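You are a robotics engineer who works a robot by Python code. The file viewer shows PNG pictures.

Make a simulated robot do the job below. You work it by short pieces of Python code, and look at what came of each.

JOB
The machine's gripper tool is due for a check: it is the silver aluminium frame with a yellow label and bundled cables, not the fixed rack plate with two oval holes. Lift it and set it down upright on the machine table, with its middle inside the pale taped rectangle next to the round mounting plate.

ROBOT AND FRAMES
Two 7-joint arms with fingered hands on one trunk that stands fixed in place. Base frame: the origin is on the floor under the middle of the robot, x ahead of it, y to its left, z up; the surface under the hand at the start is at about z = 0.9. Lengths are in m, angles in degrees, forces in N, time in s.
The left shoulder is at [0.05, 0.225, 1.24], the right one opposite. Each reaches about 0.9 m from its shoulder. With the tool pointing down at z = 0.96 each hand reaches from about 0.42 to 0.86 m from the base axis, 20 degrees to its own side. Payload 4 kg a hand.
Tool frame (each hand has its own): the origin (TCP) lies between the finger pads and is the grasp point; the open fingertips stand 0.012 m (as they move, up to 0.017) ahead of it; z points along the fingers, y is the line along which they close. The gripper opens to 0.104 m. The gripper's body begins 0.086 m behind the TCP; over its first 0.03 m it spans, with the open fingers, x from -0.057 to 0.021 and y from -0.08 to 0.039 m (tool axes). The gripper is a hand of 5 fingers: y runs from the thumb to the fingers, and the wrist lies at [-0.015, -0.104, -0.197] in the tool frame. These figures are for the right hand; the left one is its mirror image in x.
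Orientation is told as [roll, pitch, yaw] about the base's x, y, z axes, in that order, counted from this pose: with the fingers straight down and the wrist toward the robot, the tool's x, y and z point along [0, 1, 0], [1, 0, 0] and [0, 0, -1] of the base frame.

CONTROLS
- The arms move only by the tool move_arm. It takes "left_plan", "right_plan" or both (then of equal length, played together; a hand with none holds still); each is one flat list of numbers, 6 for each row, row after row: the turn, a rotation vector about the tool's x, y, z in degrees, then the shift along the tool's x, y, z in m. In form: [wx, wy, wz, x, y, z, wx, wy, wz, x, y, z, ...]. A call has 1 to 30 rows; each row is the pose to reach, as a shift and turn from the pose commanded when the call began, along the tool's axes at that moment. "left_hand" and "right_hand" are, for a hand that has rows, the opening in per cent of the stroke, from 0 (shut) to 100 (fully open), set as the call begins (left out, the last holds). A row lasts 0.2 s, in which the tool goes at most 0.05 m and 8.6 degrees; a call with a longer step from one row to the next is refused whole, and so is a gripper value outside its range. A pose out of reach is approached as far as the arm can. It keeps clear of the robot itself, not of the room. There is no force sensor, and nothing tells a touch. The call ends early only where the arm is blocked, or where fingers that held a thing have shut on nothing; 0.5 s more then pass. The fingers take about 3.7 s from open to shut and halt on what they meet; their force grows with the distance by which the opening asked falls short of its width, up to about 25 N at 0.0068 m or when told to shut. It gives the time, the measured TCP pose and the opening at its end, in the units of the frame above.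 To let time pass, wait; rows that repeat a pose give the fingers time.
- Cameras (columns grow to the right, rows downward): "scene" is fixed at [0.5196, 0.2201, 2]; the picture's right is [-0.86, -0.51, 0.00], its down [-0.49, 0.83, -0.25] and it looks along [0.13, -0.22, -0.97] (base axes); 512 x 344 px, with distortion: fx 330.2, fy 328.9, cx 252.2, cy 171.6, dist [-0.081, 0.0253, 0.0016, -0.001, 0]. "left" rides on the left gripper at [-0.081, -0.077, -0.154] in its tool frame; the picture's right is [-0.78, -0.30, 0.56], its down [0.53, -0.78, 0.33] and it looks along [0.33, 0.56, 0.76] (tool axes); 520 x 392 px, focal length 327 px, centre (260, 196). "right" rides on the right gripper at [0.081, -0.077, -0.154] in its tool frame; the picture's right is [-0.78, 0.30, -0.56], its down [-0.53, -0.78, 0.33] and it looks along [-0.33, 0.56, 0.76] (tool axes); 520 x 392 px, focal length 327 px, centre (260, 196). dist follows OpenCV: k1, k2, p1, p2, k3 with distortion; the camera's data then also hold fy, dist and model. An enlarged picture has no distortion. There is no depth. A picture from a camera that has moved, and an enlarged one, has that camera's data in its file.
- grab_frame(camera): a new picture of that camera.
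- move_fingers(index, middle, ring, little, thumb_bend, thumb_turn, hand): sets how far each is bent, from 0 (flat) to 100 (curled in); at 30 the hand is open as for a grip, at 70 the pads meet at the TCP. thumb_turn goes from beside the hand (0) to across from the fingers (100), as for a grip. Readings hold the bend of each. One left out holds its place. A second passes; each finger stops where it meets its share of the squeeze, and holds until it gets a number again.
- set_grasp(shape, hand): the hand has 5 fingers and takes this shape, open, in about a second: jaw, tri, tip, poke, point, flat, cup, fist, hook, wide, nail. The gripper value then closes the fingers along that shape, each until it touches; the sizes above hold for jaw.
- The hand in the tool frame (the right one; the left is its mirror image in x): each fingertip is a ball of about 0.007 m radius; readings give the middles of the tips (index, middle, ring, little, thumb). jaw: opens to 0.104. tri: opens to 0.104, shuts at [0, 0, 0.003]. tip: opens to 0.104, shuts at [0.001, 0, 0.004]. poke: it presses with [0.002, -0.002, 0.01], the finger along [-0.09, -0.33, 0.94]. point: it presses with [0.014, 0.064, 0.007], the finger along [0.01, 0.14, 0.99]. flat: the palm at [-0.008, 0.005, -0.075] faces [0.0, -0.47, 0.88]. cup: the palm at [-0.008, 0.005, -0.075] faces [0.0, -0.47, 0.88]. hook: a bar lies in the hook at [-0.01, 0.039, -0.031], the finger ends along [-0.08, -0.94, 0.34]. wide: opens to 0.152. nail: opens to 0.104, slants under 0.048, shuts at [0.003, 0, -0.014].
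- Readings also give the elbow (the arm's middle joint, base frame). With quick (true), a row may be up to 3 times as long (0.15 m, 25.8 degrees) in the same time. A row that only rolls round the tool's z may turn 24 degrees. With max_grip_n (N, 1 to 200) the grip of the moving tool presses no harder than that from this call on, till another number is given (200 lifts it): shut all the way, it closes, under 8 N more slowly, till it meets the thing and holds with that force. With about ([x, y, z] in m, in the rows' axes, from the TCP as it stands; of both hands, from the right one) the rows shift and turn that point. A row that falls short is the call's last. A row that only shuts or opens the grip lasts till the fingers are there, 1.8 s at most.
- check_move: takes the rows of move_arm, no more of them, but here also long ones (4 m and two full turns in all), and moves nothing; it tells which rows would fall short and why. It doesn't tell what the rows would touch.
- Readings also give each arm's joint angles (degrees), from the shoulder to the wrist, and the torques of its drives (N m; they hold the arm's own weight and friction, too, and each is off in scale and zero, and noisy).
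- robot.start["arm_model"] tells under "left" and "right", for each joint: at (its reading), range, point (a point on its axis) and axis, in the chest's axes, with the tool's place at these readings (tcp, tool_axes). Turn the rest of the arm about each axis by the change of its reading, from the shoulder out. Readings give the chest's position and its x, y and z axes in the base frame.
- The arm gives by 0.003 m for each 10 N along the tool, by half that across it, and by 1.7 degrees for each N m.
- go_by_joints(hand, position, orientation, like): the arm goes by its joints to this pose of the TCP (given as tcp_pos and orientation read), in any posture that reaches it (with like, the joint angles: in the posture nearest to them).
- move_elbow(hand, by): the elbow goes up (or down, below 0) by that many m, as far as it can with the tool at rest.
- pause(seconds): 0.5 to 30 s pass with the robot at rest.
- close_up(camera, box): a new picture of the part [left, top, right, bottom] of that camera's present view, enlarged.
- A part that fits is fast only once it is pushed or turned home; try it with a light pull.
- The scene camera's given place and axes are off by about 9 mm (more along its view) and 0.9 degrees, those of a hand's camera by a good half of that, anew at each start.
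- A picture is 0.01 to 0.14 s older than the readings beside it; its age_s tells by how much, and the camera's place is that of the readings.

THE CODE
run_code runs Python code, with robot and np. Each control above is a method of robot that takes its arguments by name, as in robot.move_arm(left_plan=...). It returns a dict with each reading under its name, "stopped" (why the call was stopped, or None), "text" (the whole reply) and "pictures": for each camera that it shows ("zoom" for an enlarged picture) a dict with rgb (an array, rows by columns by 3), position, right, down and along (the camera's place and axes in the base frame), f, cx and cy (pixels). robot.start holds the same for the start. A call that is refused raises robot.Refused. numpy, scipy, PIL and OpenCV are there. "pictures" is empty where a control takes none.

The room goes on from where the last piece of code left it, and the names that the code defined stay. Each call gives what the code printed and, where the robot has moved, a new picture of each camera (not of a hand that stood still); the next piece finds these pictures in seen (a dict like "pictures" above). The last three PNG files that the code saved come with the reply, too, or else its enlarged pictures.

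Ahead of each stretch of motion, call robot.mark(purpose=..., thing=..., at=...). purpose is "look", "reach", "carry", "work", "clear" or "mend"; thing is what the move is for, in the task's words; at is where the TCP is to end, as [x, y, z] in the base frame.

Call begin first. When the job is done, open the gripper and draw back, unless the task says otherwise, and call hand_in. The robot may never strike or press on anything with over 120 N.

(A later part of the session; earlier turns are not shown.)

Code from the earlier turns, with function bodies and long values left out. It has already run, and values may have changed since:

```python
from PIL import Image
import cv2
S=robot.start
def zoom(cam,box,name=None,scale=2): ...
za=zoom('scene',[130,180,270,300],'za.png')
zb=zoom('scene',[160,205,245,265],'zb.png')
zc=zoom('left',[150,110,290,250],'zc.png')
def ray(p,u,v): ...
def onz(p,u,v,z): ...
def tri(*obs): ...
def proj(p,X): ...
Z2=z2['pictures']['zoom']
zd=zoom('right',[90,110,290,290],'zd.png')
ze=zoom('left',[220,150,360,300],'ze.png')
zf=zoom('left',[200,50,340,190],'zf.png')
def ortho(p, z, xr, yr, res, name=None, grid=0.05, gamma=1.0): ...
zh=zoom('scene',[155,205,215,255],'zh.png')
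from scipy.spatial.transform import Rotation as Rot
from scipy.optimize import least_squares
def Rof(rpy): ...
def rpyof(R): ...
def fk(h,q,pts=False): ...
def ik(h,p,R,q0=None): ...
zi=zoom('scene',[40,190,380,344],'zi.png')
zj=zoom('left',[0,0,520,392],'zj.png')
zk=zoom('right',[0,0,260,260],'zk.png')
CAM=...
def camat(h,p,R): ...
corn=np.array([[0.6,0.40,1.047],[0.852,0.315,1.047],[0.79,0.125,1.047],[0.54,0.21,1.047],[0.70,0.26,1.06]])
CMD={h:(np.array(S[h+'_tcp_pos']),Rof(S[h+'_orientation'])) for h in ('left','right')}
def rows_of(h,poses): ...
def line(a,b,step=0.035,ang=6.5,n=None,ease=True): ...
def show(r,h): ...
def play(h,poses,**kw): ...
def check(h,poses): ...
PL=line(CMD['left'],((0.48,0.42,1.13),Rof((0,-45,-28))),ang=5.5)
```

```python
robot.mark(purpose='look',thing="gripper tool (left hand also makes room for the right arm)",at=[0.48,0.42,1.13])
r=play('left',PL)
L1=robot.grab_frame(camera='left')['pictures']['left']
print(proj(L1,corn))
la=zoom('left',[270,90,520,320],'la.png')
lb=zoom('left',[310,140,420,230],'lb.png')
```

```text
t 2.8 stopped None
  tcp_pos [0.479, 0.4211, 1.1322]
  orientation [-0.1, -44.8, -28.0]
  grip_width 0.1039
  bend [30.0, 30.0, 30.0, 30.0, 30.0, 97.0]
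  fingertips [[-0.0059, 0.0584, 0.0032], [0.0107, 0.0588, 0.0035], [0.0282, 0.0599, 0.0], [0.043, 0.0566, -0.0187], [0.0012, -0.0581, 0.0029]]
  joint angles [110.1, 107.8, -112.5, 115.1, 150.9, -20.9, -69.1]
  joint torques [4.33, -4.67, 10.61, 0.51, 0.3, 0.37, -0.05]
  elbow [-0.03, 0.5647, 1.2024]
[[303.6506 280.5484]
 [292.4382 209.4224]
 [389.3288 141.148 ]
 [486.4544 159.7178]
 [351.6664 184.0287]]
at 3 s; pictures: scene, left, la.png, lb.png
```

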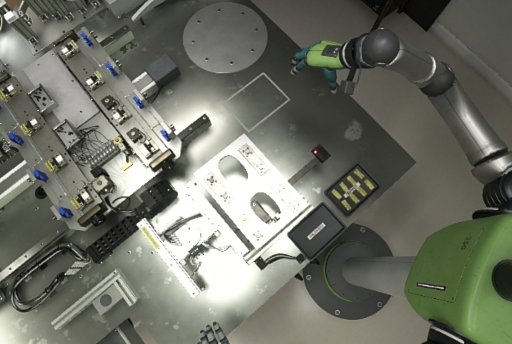

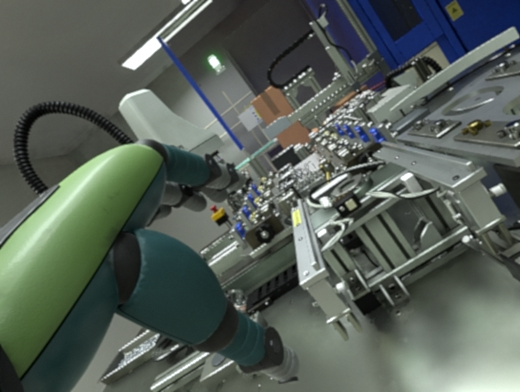

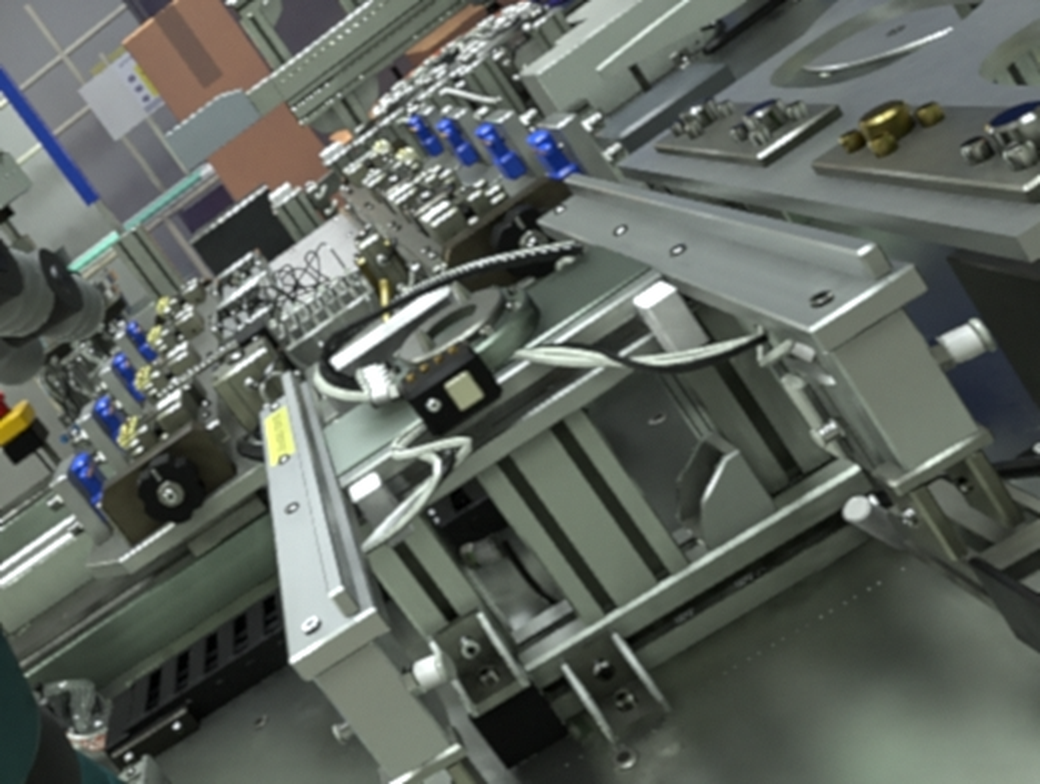

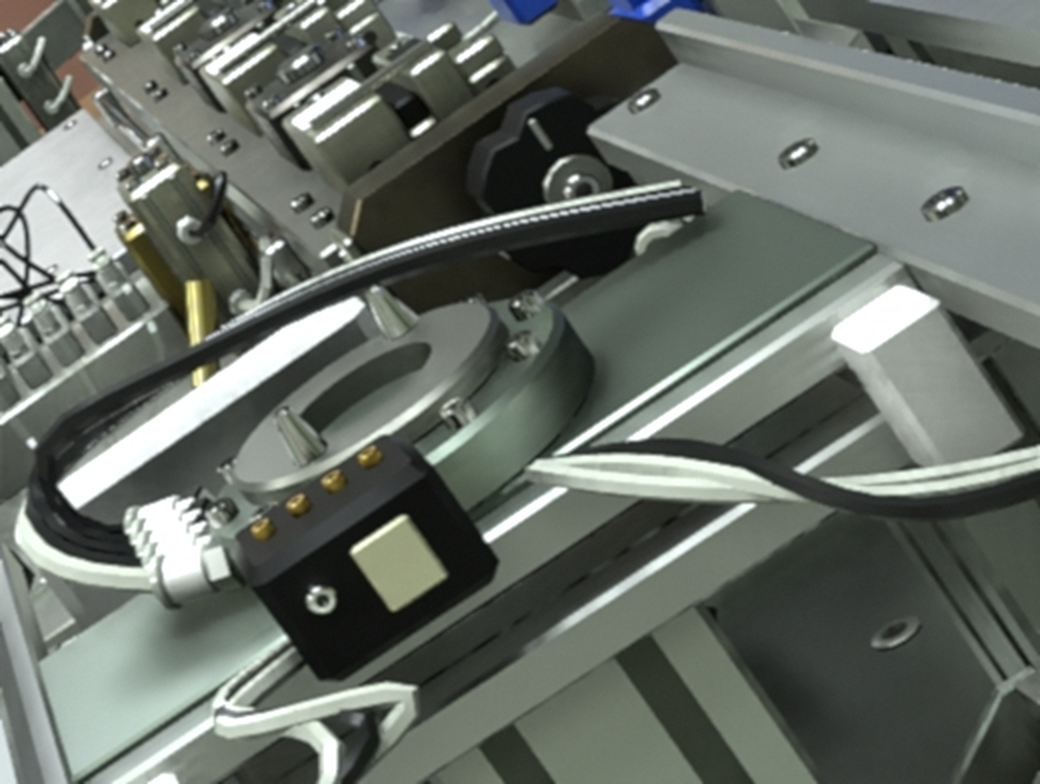

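```python
def level(ps,target,f,size=(1100,800),name=None,gain=1.0):
    if isinstance(ps,dict): ps=[ps]
    o=np.array(ps[0]['position']);al=np.array(target)-o;al/=np.linalg.norm(al)
    ri=np.cross(al,[0,0,1.]);ri/=np.linalg.norm(ri);dn=np.cross(al,ri)
    W,H=size;u,v=np.meshgrid(np.arange(W),np.arange(H))
    D=al+((u.ravel()-W/2)/f)[:,None]*ri+((v.ravel()-H/2)/f)[:,None]*dn
    out=np.zeros((H,W,3),np.uint8)
    for p in ps:
        uv=proj(p,np.array(p['position'])+D).reshape(H,W,2).astype(np.float32)
        im=cv2.remap(np.ascontiguousarray(p['rgb']),uv[...,0],uv[...,1],cv2.INTER_CUBIC)
        m=(uv[...,0]>2)&(uv[...,1]>2)&(uv[...,0]<p['rgb'].shape[1]-3)&(uv[...,1]<p['rgb'].shape[0]-3)
        out[m]=im[m]
    out=(255*(out/255.)**gain).astype(np.uint8)
    if name: Image.fromarray(out).save(name)
    return dict(position=o,right=ri,down=dn,along=al,f=f,cx=W/2,cy=H/2,rgb=out)
tiles=[L1]+[zoom('left',[x,y,x+130,y+98]) for x in (270,390) for y in (80,170,260)]
V1=level(tiles,(0.62,0.285,0.99),1500,name='v1.png',gain=0.8)
V2=level(tiles+[lb],(0.69,0.265,1.04),3000,name='v2.png',gain=0.8)
za2=zoom('scene',[130,180,270,300])
ortho(za2,1.047,(0.5,0.92),(0.05,0.47),0.0004,'o1.png',gamma=2,grid=0);
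```

```text
at 3 s; pictures: v1.png, v2.png, o1.png
```

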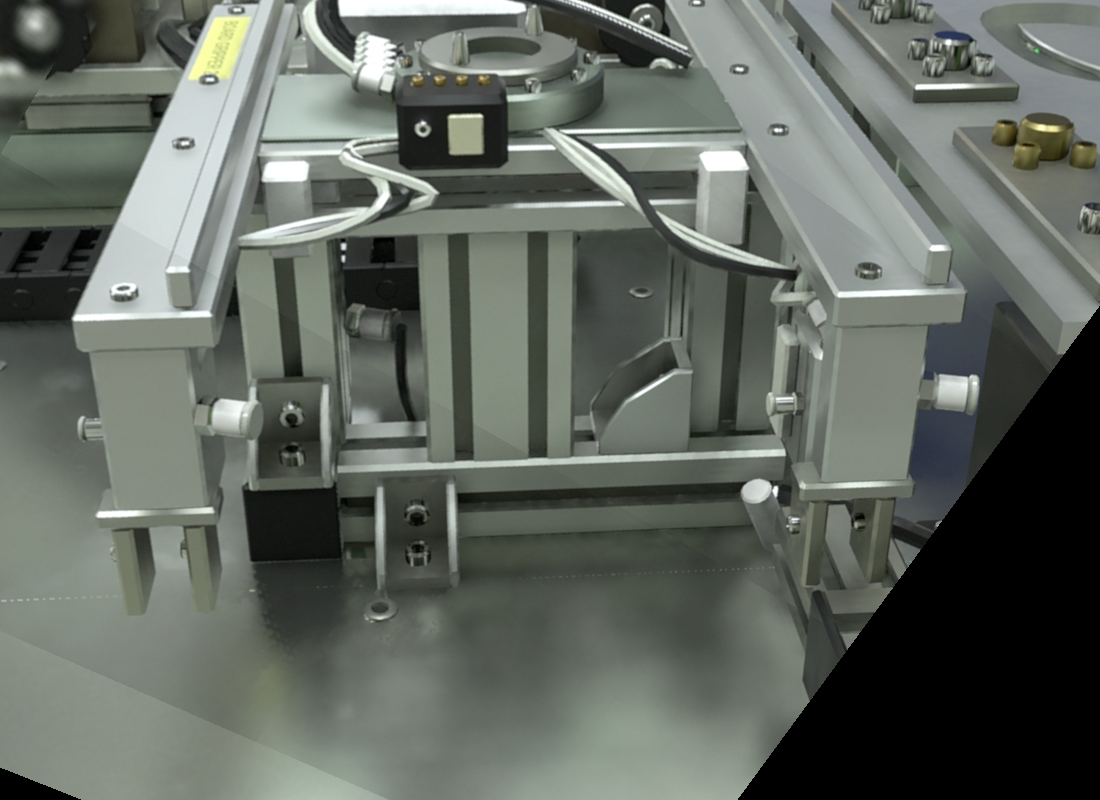

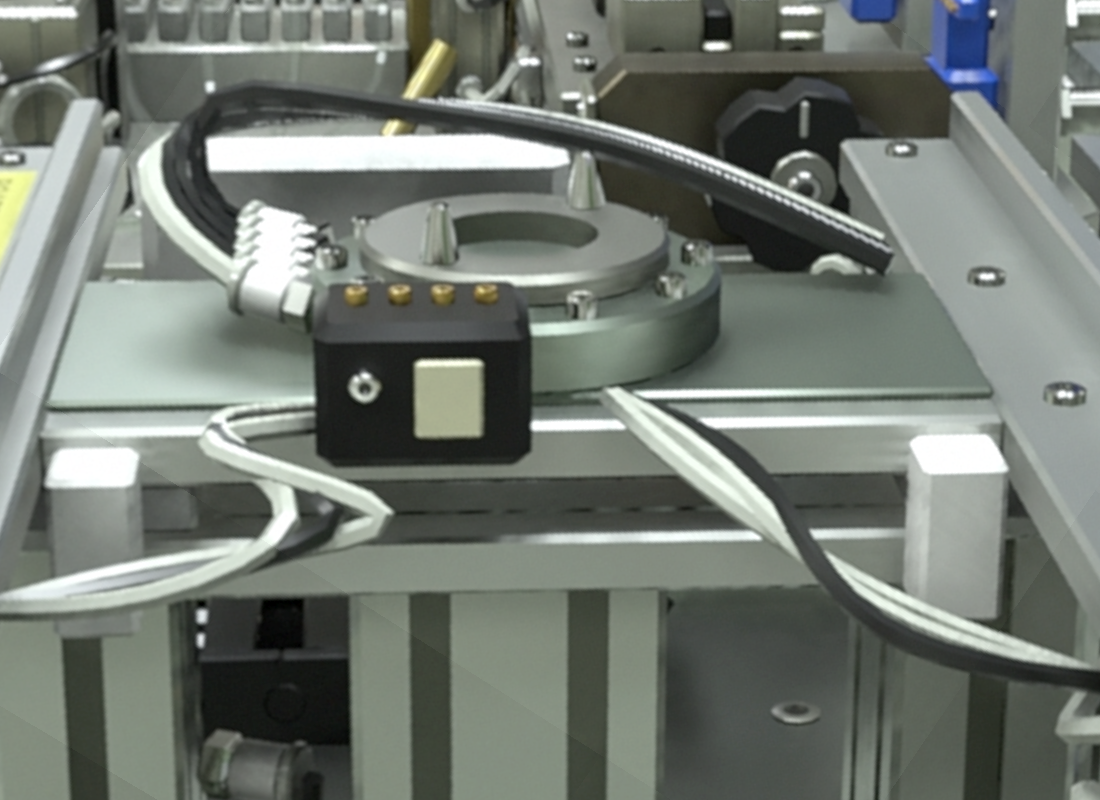

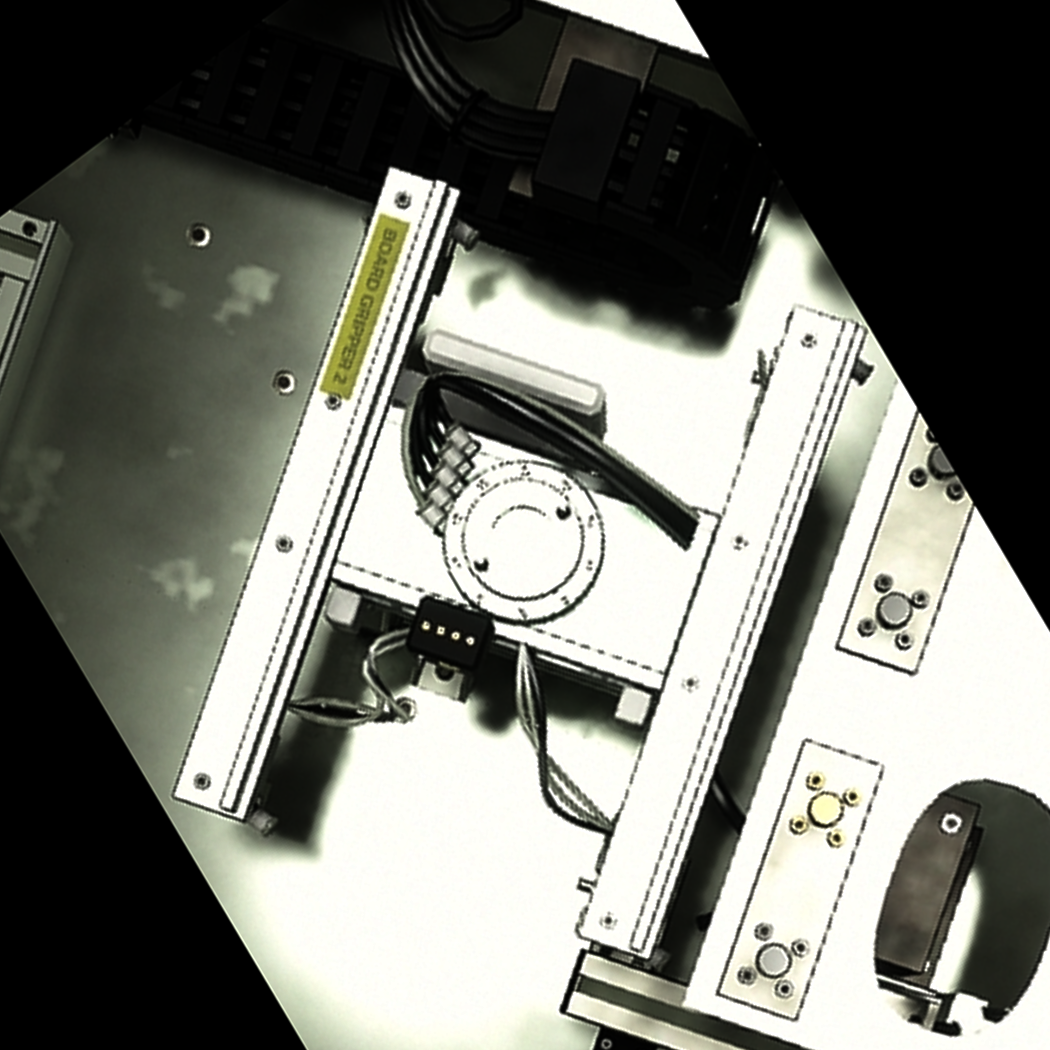

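```python
def o1uv(c,r_,p=za): # ortho pixel -> za pixel
    return tuple(proj(p,[0.92-r_*0.0004,0.47-c*0.0004,1.047])[0])
OBS={
's_n1':[('s',za,o1uv(809,340)),('l',zf,(502/2,205/2)),('l',V2,(901,149))],
's_n2':[('s',za,o1uv(739,542)),('l',zc,(794/2,136/2)),('l',V2,(986,275))],
's_n3':[('s',za,o1uv(690,683)),('l',zc,(803/2,352/2)),('l',V2,(1064,392))],
's_n4':[('s',za,o1uv(608,920)),('l',ze,(435/2,515/2)),('l',V1,(868,269))],
's_f1':[('s',za,o1uv(402,200)),('l',zc,(317/2,97/2)),('l',V2,(10,157))],
's_f2':[('s',za,o1uv(333,401)),('l',V1,(209,78))],
's_f3':[('s',za,o1uv(284,543)),('l',V1,(183,142))],
's_f4':[('s',za,o1uv(202,781)),('l',V1,(124,290))],
'gold':[('s',za,o1uv(825,809)),('l',ze,(661/2,143/2)),('l',V1,(1046,121))],
'hole':[('s',zb,(488/2,654/2)),('l',zc,(716/2,732/2)),('l',V1,(380,608))],
'pin1':[('s',zb,(363/2,267/2)),('l',zc,(513/2,233/2)),('l',V2,(585,153))],
'pin2':[('s',zb,(361/2,424/2)),('l',V2,(440,205))],
'cube1':[('s',zb,(682/2,330/2)),('l',zc,(746/2,438/2)),('l',V2,(957,452))],
'cube2':[('s',zb,(295/2,655/2)),('l',V2,(93,466))],
'c1':[('s',zb,(394/2,554/2)),('l',V2,(356,290))],
'c4':[('s',zb,(453/2,505/2)),('l',V2,(486,288))],
}
def corr(p,x):
    q=dict(p);B=np.stack([p['right'],p['down'],p['along']],1)
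    # correction given in the frame of the physical camera
    Bp=p.get('B',B)
    Rw=Bp@Rot.from_rotvec(x[3:]).as_matrix()@np.linalg.inv(Bp)
    q['position']=np.array(p['position'])+Bp@x[:3]
    q['right'],q['down'],q['along']=(Rw@B).T
    return q
for V in (V1,V2): V['B']=np.stack([L1['right'],L1['down'],L1['along']],1)
OBS.update({
't1':[('s',Z2,(275,170)),('r',zd,(782/2,478/2))],
't2':[('s',Z2,(334.5,233)),('r',zd,(553/2,727/2))],
't3':[('s',Z2,(241,306.5)),('r',zd,(171/2,304/2)),('l',zj,(963/2,62/2))],
'rackc':[('s',zi,(618/2,37/2)),('r',zk,(242/2,360/2))],
})
def bundle(OBS):
    names=list(OBS);X0=np.array([tri(*[(p,*uv) for _,p,uv in OBS[n]])[0] for n in names])
    idx={'s':0,'l':1,'r':2}
    sig=np.array([[.005,.005,.008,.009,.009,.009],[.003,.003,.004,.005,.005,.005],[.003,.003,.004,.005,.005,.005]])
    def f(x):
        C=x[:18].reshape(3,6);X=x[18:].reshape(-1,3);res=list((C/sig).ravel())
        for n,P in zip(names,X):
            for c,p,uv in OBS[n]:
                res+=list((proj(corr(p,C[idx[c]]),P)[0]-uv)/p['f']/(0.0008 if c=='s' else 0.002))
        return np.array(res)
    r=least_squares(f,np.r_[np.zeros(18),X0.ravel()])
    C=r.x[:18].reshape(3,6);print(C,'rms',np.sqrt((r.fun**2).mean()),'max',abs(r.fun).max())
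    return {k:C[i] for k,i in idx.items()},dict(zip(names,r.x[18:].reshape(-1,3))),dict(zip(names,X0))
CC,PT,P0=bundle(OBS)
for n in PT: print(n,PT[n],P0[n])
```

```text
[[-0.0005 -0.0005  0.0002 -0.0021 -0.0024  0.0023]
 [ 0.0001 -0.0008 -0.0076 -0.0014  0.0004 -0.0011]
 [ 0.0003  0.0013 -0.0042 -0.0018  0.0015 -0.0008]] rms 0.3393641194991794 max 1.903143659211468
s_n1 [0.7867 0.1488 1.0443] [0.7854 0.1496 1.0445]
s_n2 [0.7058 0.1769 1.0444] [0.7049 0.1774 1.0449]
s_n3 [0.6492 0.1967 1.0442] [0.6487 0.197  1.0449]
s_n4 [0.554  0.2298 1.0441] [0.5545 0.2297 1.0452]
s_f1 [0.8432 0.3116 1.0448] [0.841  0.3107 1.0452]
s_f2 [0.7625 0.3396 1.045 ] [0.7603 0.3387 1.0464]
s_f3 [0.7057 0.3595 1.0445] [0.7034 0.3584 1.0463]
s_f4 [0.6102 0.3924 1.0445] [0.6079 0.3909 1.0472]
gold [0.5971 0.1436 1.0551] [0.5974 0.1445 1.0557]
hole [0.6569 0.3243 0.9025] [0.6556 0.3229 0.9066]
pin1 [0.7129 0.2466 1.0701] [0.7118 0.2464 1.0702]
pin2 [0.6922 0.2789 1.0704] [0.6909 0.2788 1.0712]
cube1 [0.6405 0.2196 1.0407] [0.64   0.2197 1.0416]
cube2 [0.6809 0.336  1.0408] [0.6789 0.3352 1.0427]
c1 [0.6689 0.3007 1.0663] [0.6675 0.3003 1.0673]
c4 [0.6629 0.2836 1.0664] [0.6616 0.2833 1.0673]
t1 [ 0.8265 -0.3775  0.9006] [ 0.8206 -0.3708  0.9153]
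t2 [ 0.684  -0.3255  0.9049] [ 0.6783 -0.315   0.9327]
t3 [ 0.7516 -0.14    0.8995] [ 0.7521 -0.1393  0.8993]
rackc [ 0.7337 -0.086   1.0339] [ 0.7315 -0.0872  1.0402]
at 3 s; pictures: none, as the robot has not moved
```

```python
psi=np.radians(-19.15);A=np.array([np.cos(psi),np.sin(psi),0]);B=np.array([-np.sin(psi),np.cos(psi),0]);Zv=np.array([0,0,1.])
O=np.array([0.7025,0.2628,0]);M=np.stack([A,B,Zv],1)
def T(X): return (np.array(X)-O)@M
def W(x): return O+np.array(x)@M.T
for n in PT: print(n,T(PT[n]))
def ona(p,u,v,a):
    o,d=ray(p,u,v);return T(o+d*(a-(o-O)@A)/(d@A))
V1c,V2c=corr(V1,CC['l']),corr(V2,CC['l']);zbc=corr(zb,CC['s']);zcc=corr(zc,CC['l']);zhc=corr(zh,CC['s'])
print('scene: edges')
for n,uv,z in [('front edge r',(683,283),1.041),('front edge l',(247,650),1.041),('plate front r',(669,260),1.042),('plate back r',(521,81),1.042),('back edge r',(503,58),1.041),('back edge l',(68,418),1.041),('guard tr',(238,114),1.06),('guard tl',(10,300),1.06),('guard base r',(303,157),1.04),('cable end',(490,87),1.05),('cable end2',(521,129),1.05),('conn',(452,457),1.063),('conn',(498,513),1.063),('conn',(402,600),1.063),('conn',(356,535),1.063),('cube',(650,325),1.041),('cube',(685,296),1.041),('cube',(716,335),1.041),('cube',(682,364),1.041),('thin start',(505,433),1.045),('thin mid',(620,490),1.04),('thin mid',(740,527),1.03),('flange',(497,348),1.055),('flange',(240,348),1.055)]:
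    print(n,T(onz(zbc,uv[0]/2,uv[1]/2,z)))
print('side')
for n,uv,a in [('top front',(800,420),-0.04),('slot top',(850,474),-0.04),('slot bot',(850,534),-0.04),('bottom',(750,589),-0.04),('flange bot',(560,391),-0.031),('flange top',(560,330),-0.031),('ring top',(540,282),-0.024),('conn bot',(520,463),-0.056),('cube bot',(950,618),-0.053)]:
    print(n,ona(V2c,*uv,a))
for n,uv,a in [('bar top',(140,315),-0.133),('bar bot',(140,348),-0.133),('leg',(133,614),-0.128),('leg',(205,611),-0.128),('leg',(810,585),-0.128),('leg',(875,582),-0.128),('rib top',(938,250),-0.128),('fit',(978,394),-0.12),('barL',(835,296),-0.133),('barR',(965,292),-0.133)]:
    print(n,ona(V1c,*uv,a))
print('guard corner',T(tri((zbc,238/2,120/2),(zcc,538/2,90/2),(V2c,566,145))[0]))
print('cable end',T(tri((zbc,519/2,127/2),(zcc,722/2,186/2),(V2c,888,262))[0]))
def orthoT(p,z,ar,br,res,name,gamma=1.5,grid=0.02):
    As=np.arange(ar[1],ar[0],-res);Bs=np.arange(br[1],br[0],-res);AA,BB=np.meshgrid(As,Bs,indexing='ij')
    uv=proj(p,W(np.stack([AA.ravel(),BB.ravel(),np.full(AA.size,z)],1))).reshape(*AA.shape,2).astype(np.float32)
    im=cv2.remap(np.ascontiguousarray(p['rgb']),uv[...,0],uv[...,1],cv2.INTER_CUBIC);im=(255*(im/255.)**gamma).astype(np.uint8)
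    if grid:
      for x in np.arange(np.ceil(ar[0]/grid)*grid,ar[1],grid):
        r_=int(round((ar[1]-x)/res));cv2.line(im,(0,r_),(im.shape[1],r_),(255,120,120),1);cv2.putText(im,'%.2f'%x,(2,r_-2),0,0.4,(255,0,0),1)
      for y in np.arange(np.ceil(br[0]/grid)*grid,br[1],grid):
        c=int(round((br[1]-y)/res));cv2.line(im,(c,0),(c,im.shape[0]),(255,120,120),1);cv2.putText(im,'%.2f'%y,(c+2,12),0,0.4,(255,0,0),1)
    Image.fromarray(im).save(name)
orthoT(zbc,1.042,(-0.1,0.1),(-0.115,0.115),0.00022,'t1.png',2)
orthoT(zcc,1.042,(-0.1,0.12),(-0.115,0.115),0.00022,'t2.png',0.9)
```

```text
s_n1 [ 0.1169 -0.08    1.0443]
s_n2 [ 0.0313 -0.0801  1.0444]
s_n3 [-0.0287 -0.0799  1.0442]
s_n4 [-0.1294 -0.0799  1.0441]
s_f1 [0.1169 0.0923 1.0448]
s_f2 [0.0315 0.0922 1.045 ]
s_f3 [-0.0287  0.0924  1.0445]
s_f4 [-0.1297  0.0922  1.0445]
gold [-0.0604 -0.1471  1.0551]
hole [-0.0632  0.0432  0.9025]
pin1 [ 0.0151 -0.0119  1.0701]
pin2 [-0.015   0.0119  1.0704]
cube1 [-0.0444 -0.0611  1.0407]
cube2 [-0.0444  0.062   1.0408]
c1 [-0.0441  0.0247  1.0663]
c4 [-0.0443  0.0066  1.0664]
t1 [ 0.3272 -0.5642  0.9006]
t2 [ 0.1755 -0.5618  0.9049]
t3 [ 0.1785 -0.3644  0.8995]
rackc [ 0.1439 -0.3192  1.0339]
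scene: edges
front edge r [-0.0356 -0.0686  1.041 ]
front edge l [-0.0358  0.0701  1.041 ]
plate front r [-0.0289 -0.0696  1.042 ]
plate back r [ 0.0312 -0.069   1.042 ]
back edge r [ 0.0391 -0.0691  1.041 ]
back edge l [0.0384 0.0705 1.041 ]
guard tr [ 0.0672 -0.0101  1.06  ]
guard tl [0.067 0.061 1.06 ]
guard base r [ 0.0524 -0.0143  1.04  ]
cable end [ 0.0335 -0.0623  1.05  ]
cable end2 [ 0.02   -0.0617  1.05  ]
conn [-0.0346  0.0002  1.063 ]
conn [-0.0525 -0.0001  1.063 ]
conn [-0.0536  0.0304  1.063 ]
conn [-0.0342  0.0295  1.063 ]
cube [-0.0384 -0.0557  1.041 ]
cube [-0.0385 -0.067   1.041 ]
cube [-0.0511 -0.0669  1.041 ]
cube [-0.0512 -0.0558  1.041 ]
thin start [-0.0362 -0.0116  1.045 ]
thin mid [-0.0652 -0.0245  1.04  ]
thin mid [-0.091  -0.0411  1.03  ]
flange [-0.0199 -0.0237  1.055 ]
flange [0.0215 0.0251 1.055 ]
side
top front [-0.04   -0.0389  1.0445]
slot top [-0.04   -0.0464  1.036 ]
slot bot [-0.04   -0.0468  1.0266]
bottom [-0.04   -0.0322  1.0182]
flange bot [-0.031  -0.0047  1.0464]
flange top [-0.031  -0.0046  1.0558]
ring top [-0.024  -0.0021  1.061 ]
conn bot [-0.056   0.0023  1.0445]
cube bot [-0.053  -0.0595  1.0185]
bar top [-0.133   0.0886  1.0397]
bar bot [-0.133   0.0896  1.0313]
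leg [-0.128   0.1024  0.9525]
leg [-0.128   0.0841  0.9524]
leg [-0.128  -0.0746  0.9519]
leg [-0.128  -0.0922  0.9519]
rib top [-0.128  -0.0969  1.0476]
fit [-0.12   -0.1155  1.0037]
barL [-0.133  -0.0718  1.0388]
barR [-0.133  -0.103   1.0388]
guard corner [ 0.0662 -0.0103  1.0591]
cable end [ 0.021  -0.0617  1.0498]
at 3 s; pictures: t1.png, t2.png
```

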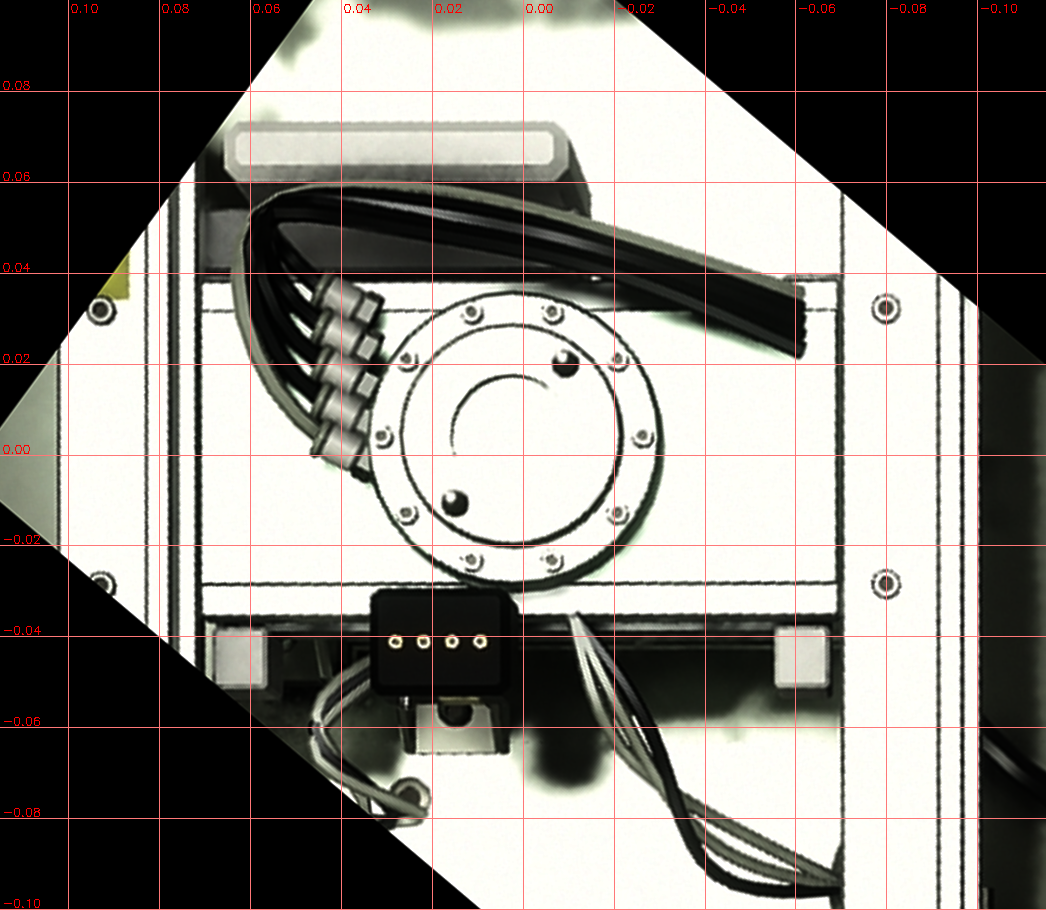

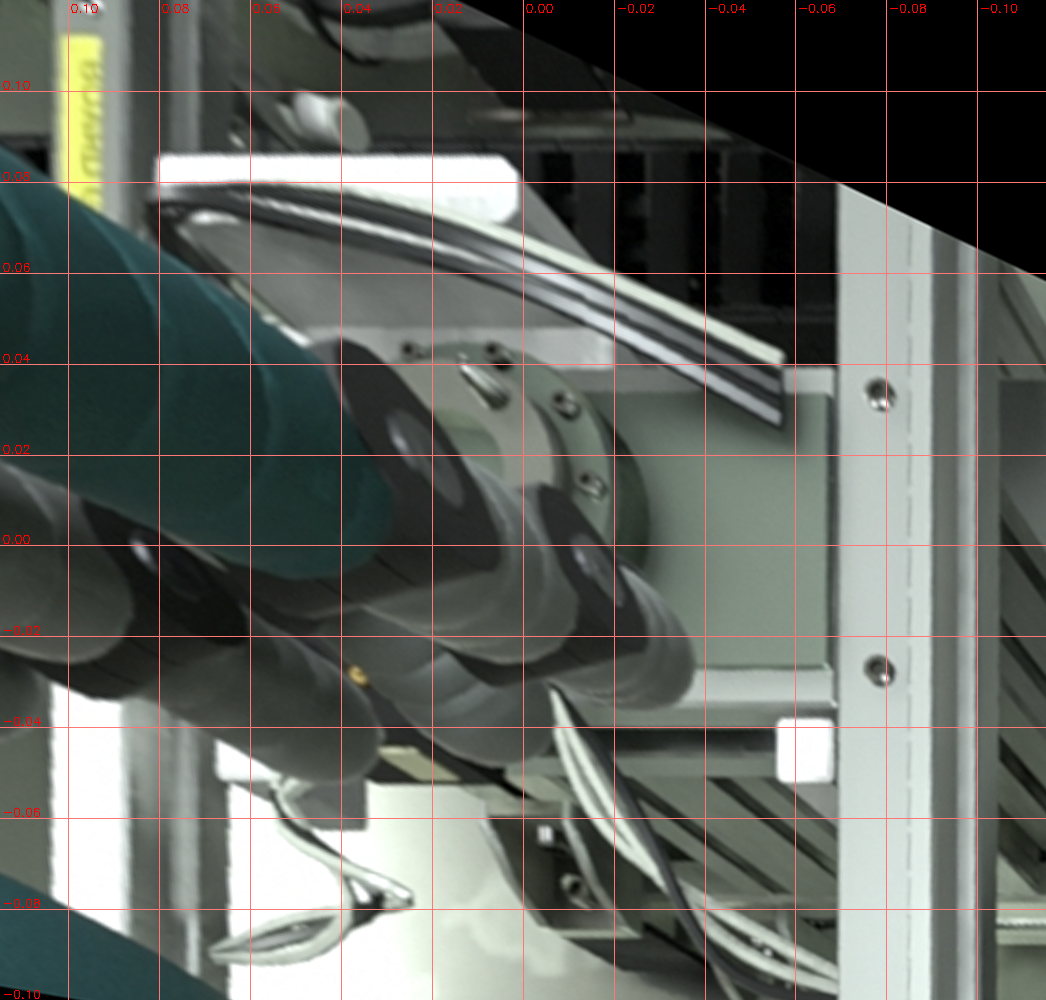

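```python
t_=[zoom('left',[x,y,x+65,y+49]) for x in (310,370) for y in (165,205)]
V3=level([L1]+tiles+t_,W((-0.036,0,1.03)),3300,size=(1200,560),name='v3.png',gain=0.6)
def Rg(phi,th,de): return Rof((phi,-th,-19.15+de))
for z in (1.038,1.18):
 for de in (0,4,8):
  for phi,th in [(0,0),(5,0),(10,0),(15,0),(20,0),(5,5),(10,5),(15,5),(5,10),(10,10)]:
    q,e1,e2=ik('right',W((0.0015,-0.033,z)),Rg(phi,th,de))
    print(z,de,phi,th,q.round(0),round(e1,1),round(e2,1))
```

```text
1.038 0 0 0 [ 89. -23. -90.  35.  52. -73.  82.] 29.0 8.7
1.038 0 5 0 [ 88. -23. -90.  34.  52. -71.  84.] 21.7 6.4
1.038 0 10 0 [ 88. -23. -90.  34.  53. -69.  86.] 14.3 4.1
1.038 0 15 0 [ 88. -23. -90.  33.  53. -66.  88.] 6.8 1.9
1.038 0 20 0 [ 82. -23. -75.  33.  39. -68.  86.] 0.0 0.0
1.038 0 5 5 [ 87. -23. -90.  36.  46. -72.  86.] 19.6 5.8
1.038 0 10 5 [ 87. -23. -90.  36.  46. -70.  89.] 12.1 3.5
1.038 0 15 5 [ 87. -23. -90.  35.  47. -67.  91.] 4.5 1.3
1.038 0 5 10 [ 86. -23. -90.  39.  40. -73.  89.] 18.0 5.3
1.038 0 10 10 [ 86. -23. -90.  38.  40. -71.  91.] 10.5 3.0
1.038 4 0 0 [ 89. -23. -90.  34.  52. -71.  78.] 26.1 7.8
1.038 4 5 0 [ 89. -23. -90.  34.  53. -69.  80.] 18.9 5.5
1.038 4 10 0 [ 88. -23. -90.  33.  54. -67.  81.] 11.6 3.3
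1.038 4 15 0 [ 88. -23. -90.  32.  55. -64.  83.] 4.2 1.2
1.038 4 20 0 [ 78. -23. -62.  35.  27. -69.  78.] 0.0 0.0
1.038 4 5 5 [ 88. -23. -90.  36.  47. -70.  83.] 16.2 4.7
1.038 4 10 5 [ 87. -23. -90.  35.  48. -68.  85.] 8.8 2.5
1.038 4 15 5 [ 87. -23. -90.  34.  48. -65.  86.] 1.3 0.4
1.038 4 5 10 [ 86. -23. -90.  38.  40. -71.  86.] 14.0 4.1
1.038 4 10 10 [ 86. -23. -90.  37.  41. -68.  88.] 6.5 1.9
1.038 8 0 0 [ 89. -23. -90.  34.  53. -70.  74.] 23.3 6.9
1.038 8 5 0 [ 89. -23. -90.  33.  55. -67.  75.] 16.3 4.7
1.038 8 10 0 [ 88. -23. -90.  32.  56. -65.  77.] 9.1 2.6
1.038 8 15 0 [ 88. -23. -90.  31.  58. -62.  78.] 1.9 0.5
1.038 8 20 0 [ 77. -22. -61.  37.  28. -67.  74.] 0.0 0.0
1.038 8 5 5 [ 88. -23. -90.  35.  48. -68.  79.] 13.0 3.7
1.038 8 10 5 [ 87. -23. -90.  34.  49. -65.  80.] 5.6 1.6
1.038 8 15 5 [ 80. -23. -70.  35.  30. -68.  77.] 0.0 0.0
1.038 8 5 10 [ 86. -23. -90.  37.  41. -69.  82.] 10.2 2.9
1.038 8 10 10 [ 86. -23. -90.  37.  42. -66.  84.] 2.7 0.8
1.18 0 0 0 [104. -23. -90.  33.  65. -78.  76.] 32.7 10.1
1.18 0 5 0 [104. -23. -90.  32.  66. -76.  78.] 25.5 7.8
1.18 0 10 0 [103. -23. -90.  32.  67. -74.  80.] 18.2 5.5
1.18 0 15 0 [103. -23. -90.  31.  68. -72.  82.] 10.8 3.2
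1.18 0 20 0 [103. -23. -90.  30.  68. -70.  84.] 3.3 1.0
1.18 0 5 5 [103. -23. -90.  35.  60. -76.  81.] 22.7 7.0
1.18 0 10 5 [103. -23. -90.  34.  61. -74.  83.] 15.3 4.6
1.18 0 15 5 [103. -23. -90.  34.  62. -72.  85.] 7.8 2.3
1.18 0 5 10 [102. -23. -90.  38.  55. -77.  83.] 20.3 6.2
1.18 0 10 10 [102. -23. -90.  37.  55. -75.  85.] 12.9 3.9
1.18 4 0 0 [104. -23. -90.  33.  66. -76.  72.] 29.9 9.2
1.18 4 5 0 [104. -23. -90.  32.  67. -74.  74.] 22.8 7.0
1.18 4 10 0 [103. -23. -90.  31.  68. -72.  76.] 15.7 4.7
1.18 4 15 0 [103. -23. -90.  30.  70. -70.  77.] 8.5 2.5
1.18 4 20 0 [103. -23. -90.  29.  71. -68.  78.] 1.1 0.3
1.18 4 5 5 [103. -23. -90.  34.  61. -74.  77.] 19.5 5.9
1.18 4 10 5 [103. -23. -90.  33.  63. -72.  78.] 12.2 3.7
1.18 4 15 5 [103. -23. -90.  33.  64. -70.  80.] 4.8 1.4
1.18 4 5 10 [102. -23. -90.  37.  56. -75.  79.] 16.5 5.0
1.18 4 10 10 [102. -23. -90.  36.  57. -73.  81.] 9.1 2.7
1.18 8 0 0 [104. -23. -90.  32.  66. -75.  68.] 27.2 8.4
1.18 8 5 0 [104. -23. -90.  31.  68. -73.  70.] 20.3 6.2
1.18 8 10 0 [103. -23. -90.  30.  70. -71.  71.] 13.4 4.0
1.18 8 15 0 [103. -23. -90.  29.  72. -68.  72.] 6.4 1.9
1.18 8 20 0 [ 98. -23. -74.  29.  56. -70.  72.] 0.0 0.0
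1.18 8 5 5 [103. -23. -90.  33.  63. -73.  73.] 16.4 5.0
1.18 8 10 5 [103. -23. -90.  32.  64. -70.  74.] 9.3 2.8
1.18 8 15 5 [103. -23. -90.  31.  66. -68.  75.] 2.1 0.6
1.18 8 5 10 [102. -23. -90.  36.  57. -73.  76.] 12.8 3.9
1.18 8 10 10 [102. -23. -90.  35.  58. -71.  77.] 5.6 1.7
at 3 s; pictures: v3.png
```

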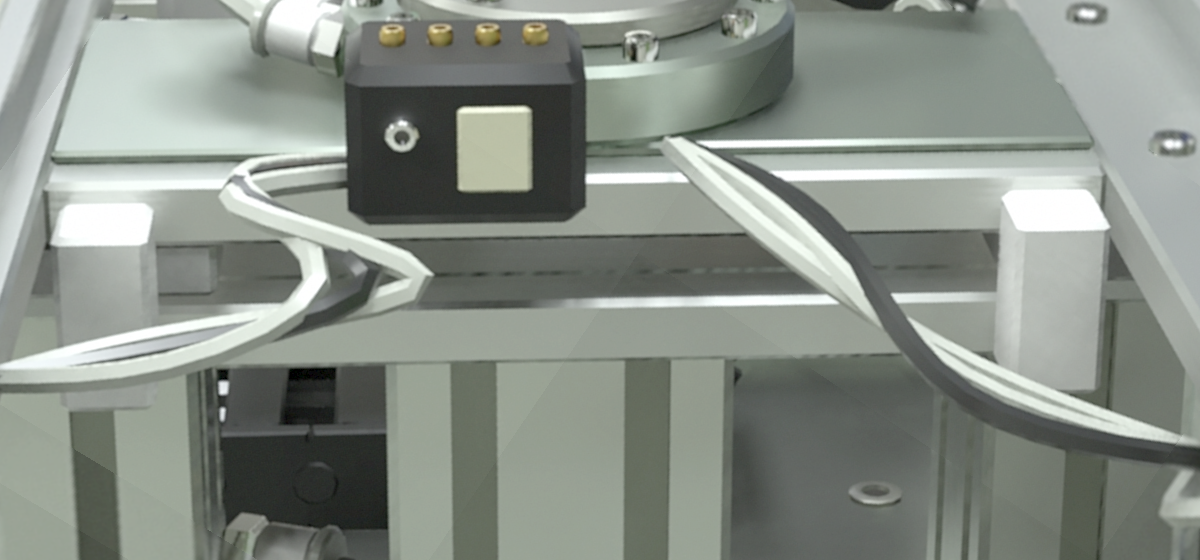

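```python
zr=corr(zoom('scene',[185,180,245,225]),CC['s'])
orthoT(zr,1.040,(0.0,0.16),(-0.17,0.0),0.00016,'t1.png',2.5)
zfc=corr(zf,CC['l']);zec=corr(ze,CC['l'])
orthoT(zfc,1.040,(0.0,0.16),(-0.17,0.0),0.00016,'t2.png',0.9)
zl=corr(zoom('scene',[165,245,235,297]),CC['s'])
orthoT(zl,1.040,(-0.16,0.0),(0.0,0.14),0.00016,'t3.png',2.5)
za2c=corr(za2,CC['s'])
print('rack near-left corner',T(tri((za2c,*o1uv(684,1003)),(zec,609/2,590/2),(V1c,1063,330))[0]))
print('rack far-left corner',T(tri((corr(zi,CC['s']),472/2,155/2),(zfc,633/2,76/2))[0]))
print('bar near-right corner',T(tri((za2c,*o1uv(652,960)),(zec,532/2,541/2),(V1c,964,289))[0]))
print('bar near-left corner',T(tri((za2c,*o1uv(578,936)),(zec,405/2,561/2),(V1c,833,292))[0]))
```

```text
rack near-left corner [-0.1512 -0.1192  1.038 ]
rack far-left corner [ 0.1399 -0.1197  1.0418]
bar near-right corner [-0.1383 -0.1016  1.0416]
bar near-left corner [-0.1386 -0.0702  1.0425]
at 3 s; pictures: t1.png, t2.png, t3.png
```

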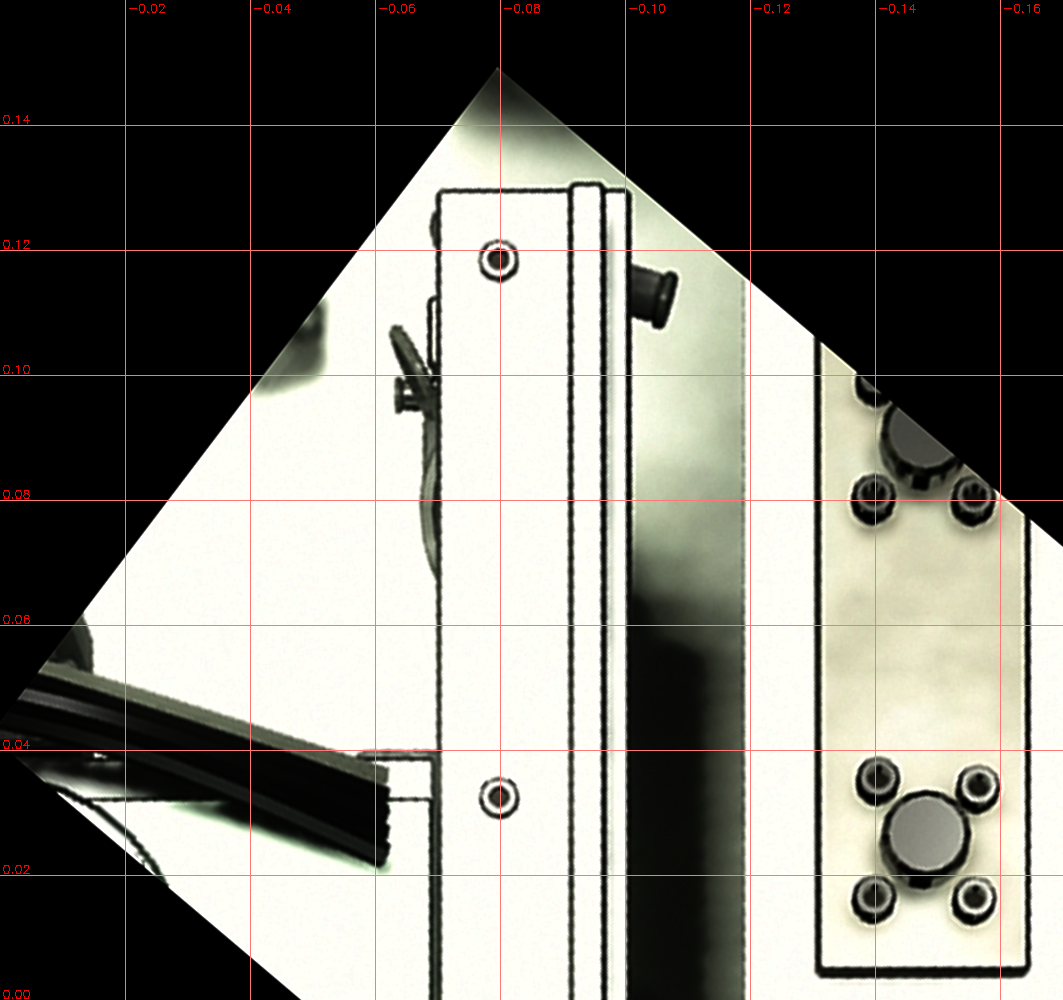

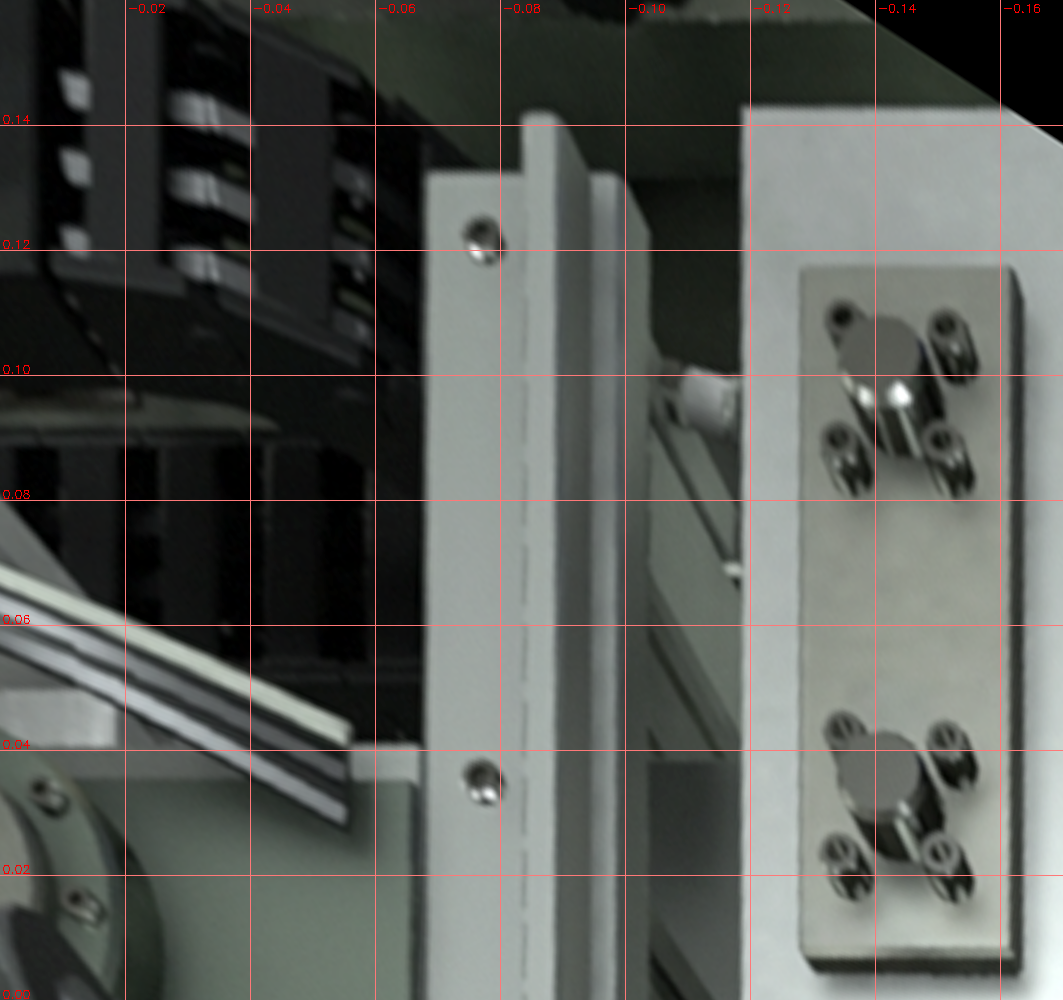

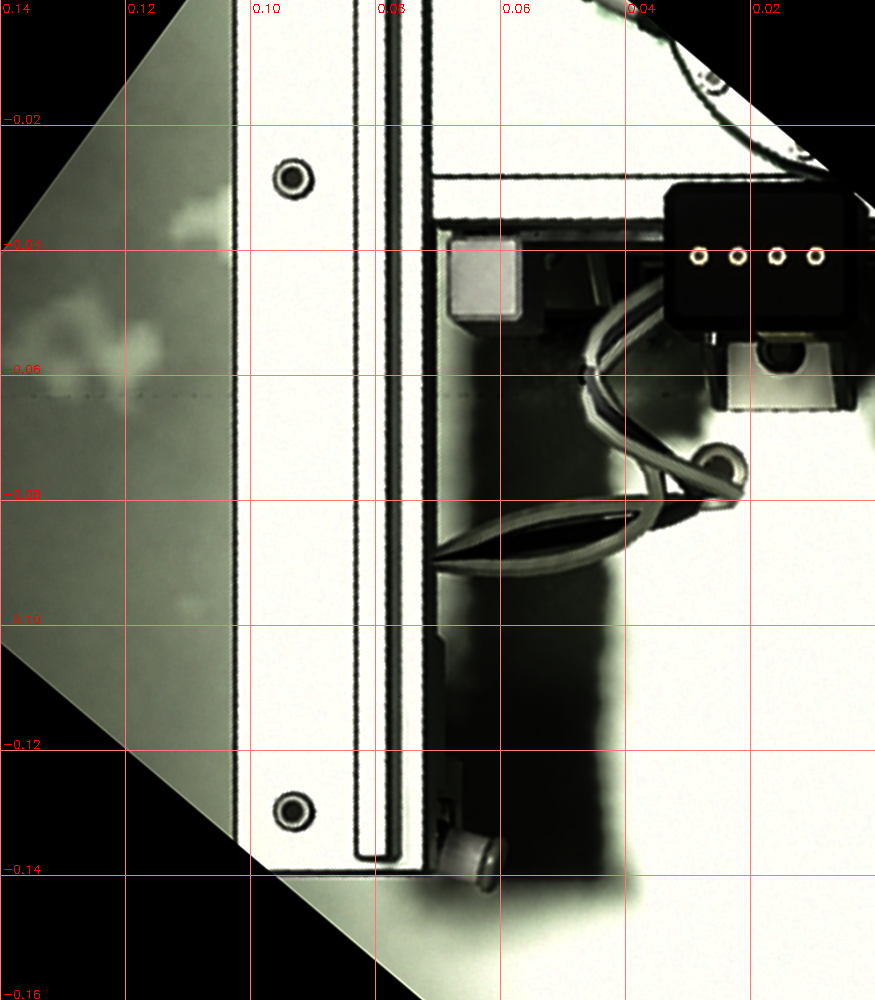

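```python
RG=(W((0.002,-0.0375,1.040)),Rg(19,1,5))
LG=(W((-0.117,0.087,1.033)),Rof((18,0,-109.15)))
C0=W((-0.005,0,1.04))
def carry(G,c,ang):
    Rz=Rot.from_euler('z',ang,degrees=True).as_matrix()
    return (np.array(c)+Rz@(G[0]-C0),Rz@G[1])
zdc=corr(zd,CC['r'])
TAPE=np.array([onz(zdc,c[0]/2,c[1]/2,0.9005) for c in [(472,113),(782,478),(553,727),(171,304)]]);print(TAPE,TAPE.mean(0),T(TAPE))
zkc=corr(zk,CC['r']);Z2c=corr(Z2,CC['s'])
print('rail end',tri((zkc,423/2,242/2),(Z2c,141,274)),onz(zkc,392/2,327/2,0.9))
pl=np.array([onz(zkc,u/2,v/2,0.908) for u,v in [(718,410),(735,520),(790,615),(870,675),(760,305),(830,286),(920,315)]])
f_=least_squares(lambda x:np.hypot(pl[:,0]-x[0],pl[:,1]-x[1])-x[2],[1,-.44,.16]);print('round plate',f_.x)
CT=np.array([0.769,-0.256,0.988])
way=[(C0,0),(C0+[0,0,0.015],0),(C0+0.008*B+[0,0,0.04],0),(C0+0.008*B+[0,0,0.14],0),((0.72,0.13,1.19),5),((0.745,-0.05,1.19),12),((0.769,-0.256,1.18),18),((0.769,-0.256,1.08),18),(CT,18)]
ql=np.array([90,60,-80,60,110,-60,-70.]);qr=np.array([80,-10,-60,40,40,-70,70.])
for c,ang in way:
    ql,e1,e2=ik('left',*carry(LG,c,ang),ql);qr,e3,e4=ik('right',*carry(RG,c,ang),qr)
    print(np.array(c),ql.round(0),round(e1,1),qr.round(0),round(e3,1))
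RH=(RG[0]-0.07*RG[1][:,2],RG[1]);LH=(LG[0]-0.06*LG[1][:,2],LG[1])
pr=[RH,RG,RG]+[carry(RG,c,a_) for c,a_ in way]
plf=[CMD['left'],CMD['left'],LH]+[carry(LG,c,a_) for c,a_ in way]
print(robot.check_move(left_plan=rows_of('left',plf),right_plan=rows_of('right',pr))['text'])
zs=zoom('scene',[270,130,390,220],'zs.png')
```

```text
[[ 0.8913 -0.1894  0.9005]
 [ 0.8259 -0.3764  0.9005]
 [ 0.6856 -0.3272  0.9005]
 [ 0.7513 -0.1403  0.9005]] [ 0.7885 -0.2583  0.9005] [[ 0.3267 -0.3653  0.9005]
 [ 0.3263 -0.5633  0.9005]
 [ 0.1776 -0.5629  0.9005]
 [ 0.1784 -0.3648  0.9005]]
rail end (array([ 0.9025, -0.0915,  0.9477]), [0.0005, 0.0005]) [ 0.8805 -0.0999  0.9   ]
round plate [ 1.0256 -0.4377  0.1664]
[0.6978 0.2644 1.04  ] [  82.   52.  -77.   54.  123.  -89. -113.] 0.0 [ 79. -21. -67.  38.  31. -69.  79.] 0.0
[0.6978 0.2644 1.055 ] [  84.   52.  -77.   54.  122.  -90. -112.] 0.0 [ 80. -21. -66.  38.  32. -70.  79.] 0.0
[0.7004 0.272  1.08  ] [  86.   51.  -77.   52.  122.  -93. -112.] 0.0 [ 86. -23. -72.  33.  41. -68.  79.] 0.0
[0.7004 0.272  1.18  ] [  97.   48.  -76.   46.  122. -102. -107.] 0.0 [103. -23. -90.  30.  70. -67.  78.] 3.0
[0.72 0.13 1.19] [ 96.  44. -76.  66. 121. -86. -84.] 0.0 [103.   3. -89.  56.  72. -67.  73.] 0.0
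[ 0.745 -0.05   1.19 ] [ 98.  27. -80.  70. 113. -70. -60.] 0.0 [ 99.  24. -84.  62.  80. -63.  49.] 0.0
[ 0.769 -0.256  1.18 ] [100.  -5. -85.  44. 108. -62. -49.] 0.0 [ 96.  32. -74.  40.  93. -66.   8.] 0.0
[ 0.769 -0.256  1.08 ] [ 92.  -3. -89.  50. 104. -53. -49.] 0.0 [ 86.  35. -75.  46.  92. -57.   8.] 0.0
[ 0.769 -0.256  0.988] [ 84.  -3. -92.  49. 102. -47. -52.] 0.0 [ 78.  34. -74.  44.  93. -49.   4.] 0.0
right hand would fall short: row 7 (row 7: the arm would meet the robot's body; short by 0.078 m and 0.0 degrees; another posture of the arm reaches the last pose)
left fingertips at the last pose, as now bent (base frame): [[0.653, -0.224, 0.977], [0.669, -0.225, 0.981], [0.684, -0.227, 0.99], [0.692, -0.224, 1.013], [0.66, -0.107, 0.98]]
right fingertips at the last pose, as now bent (base frame): [[0.833, -0.283, 0.988], [0.835, -0.299, 0.982], [0.836, -0.316, 0.98], [0.836, -0.337, 0.993], [0.717, -0.297, 0.985]]
at 3 s; pictures: scene, zs.png
```

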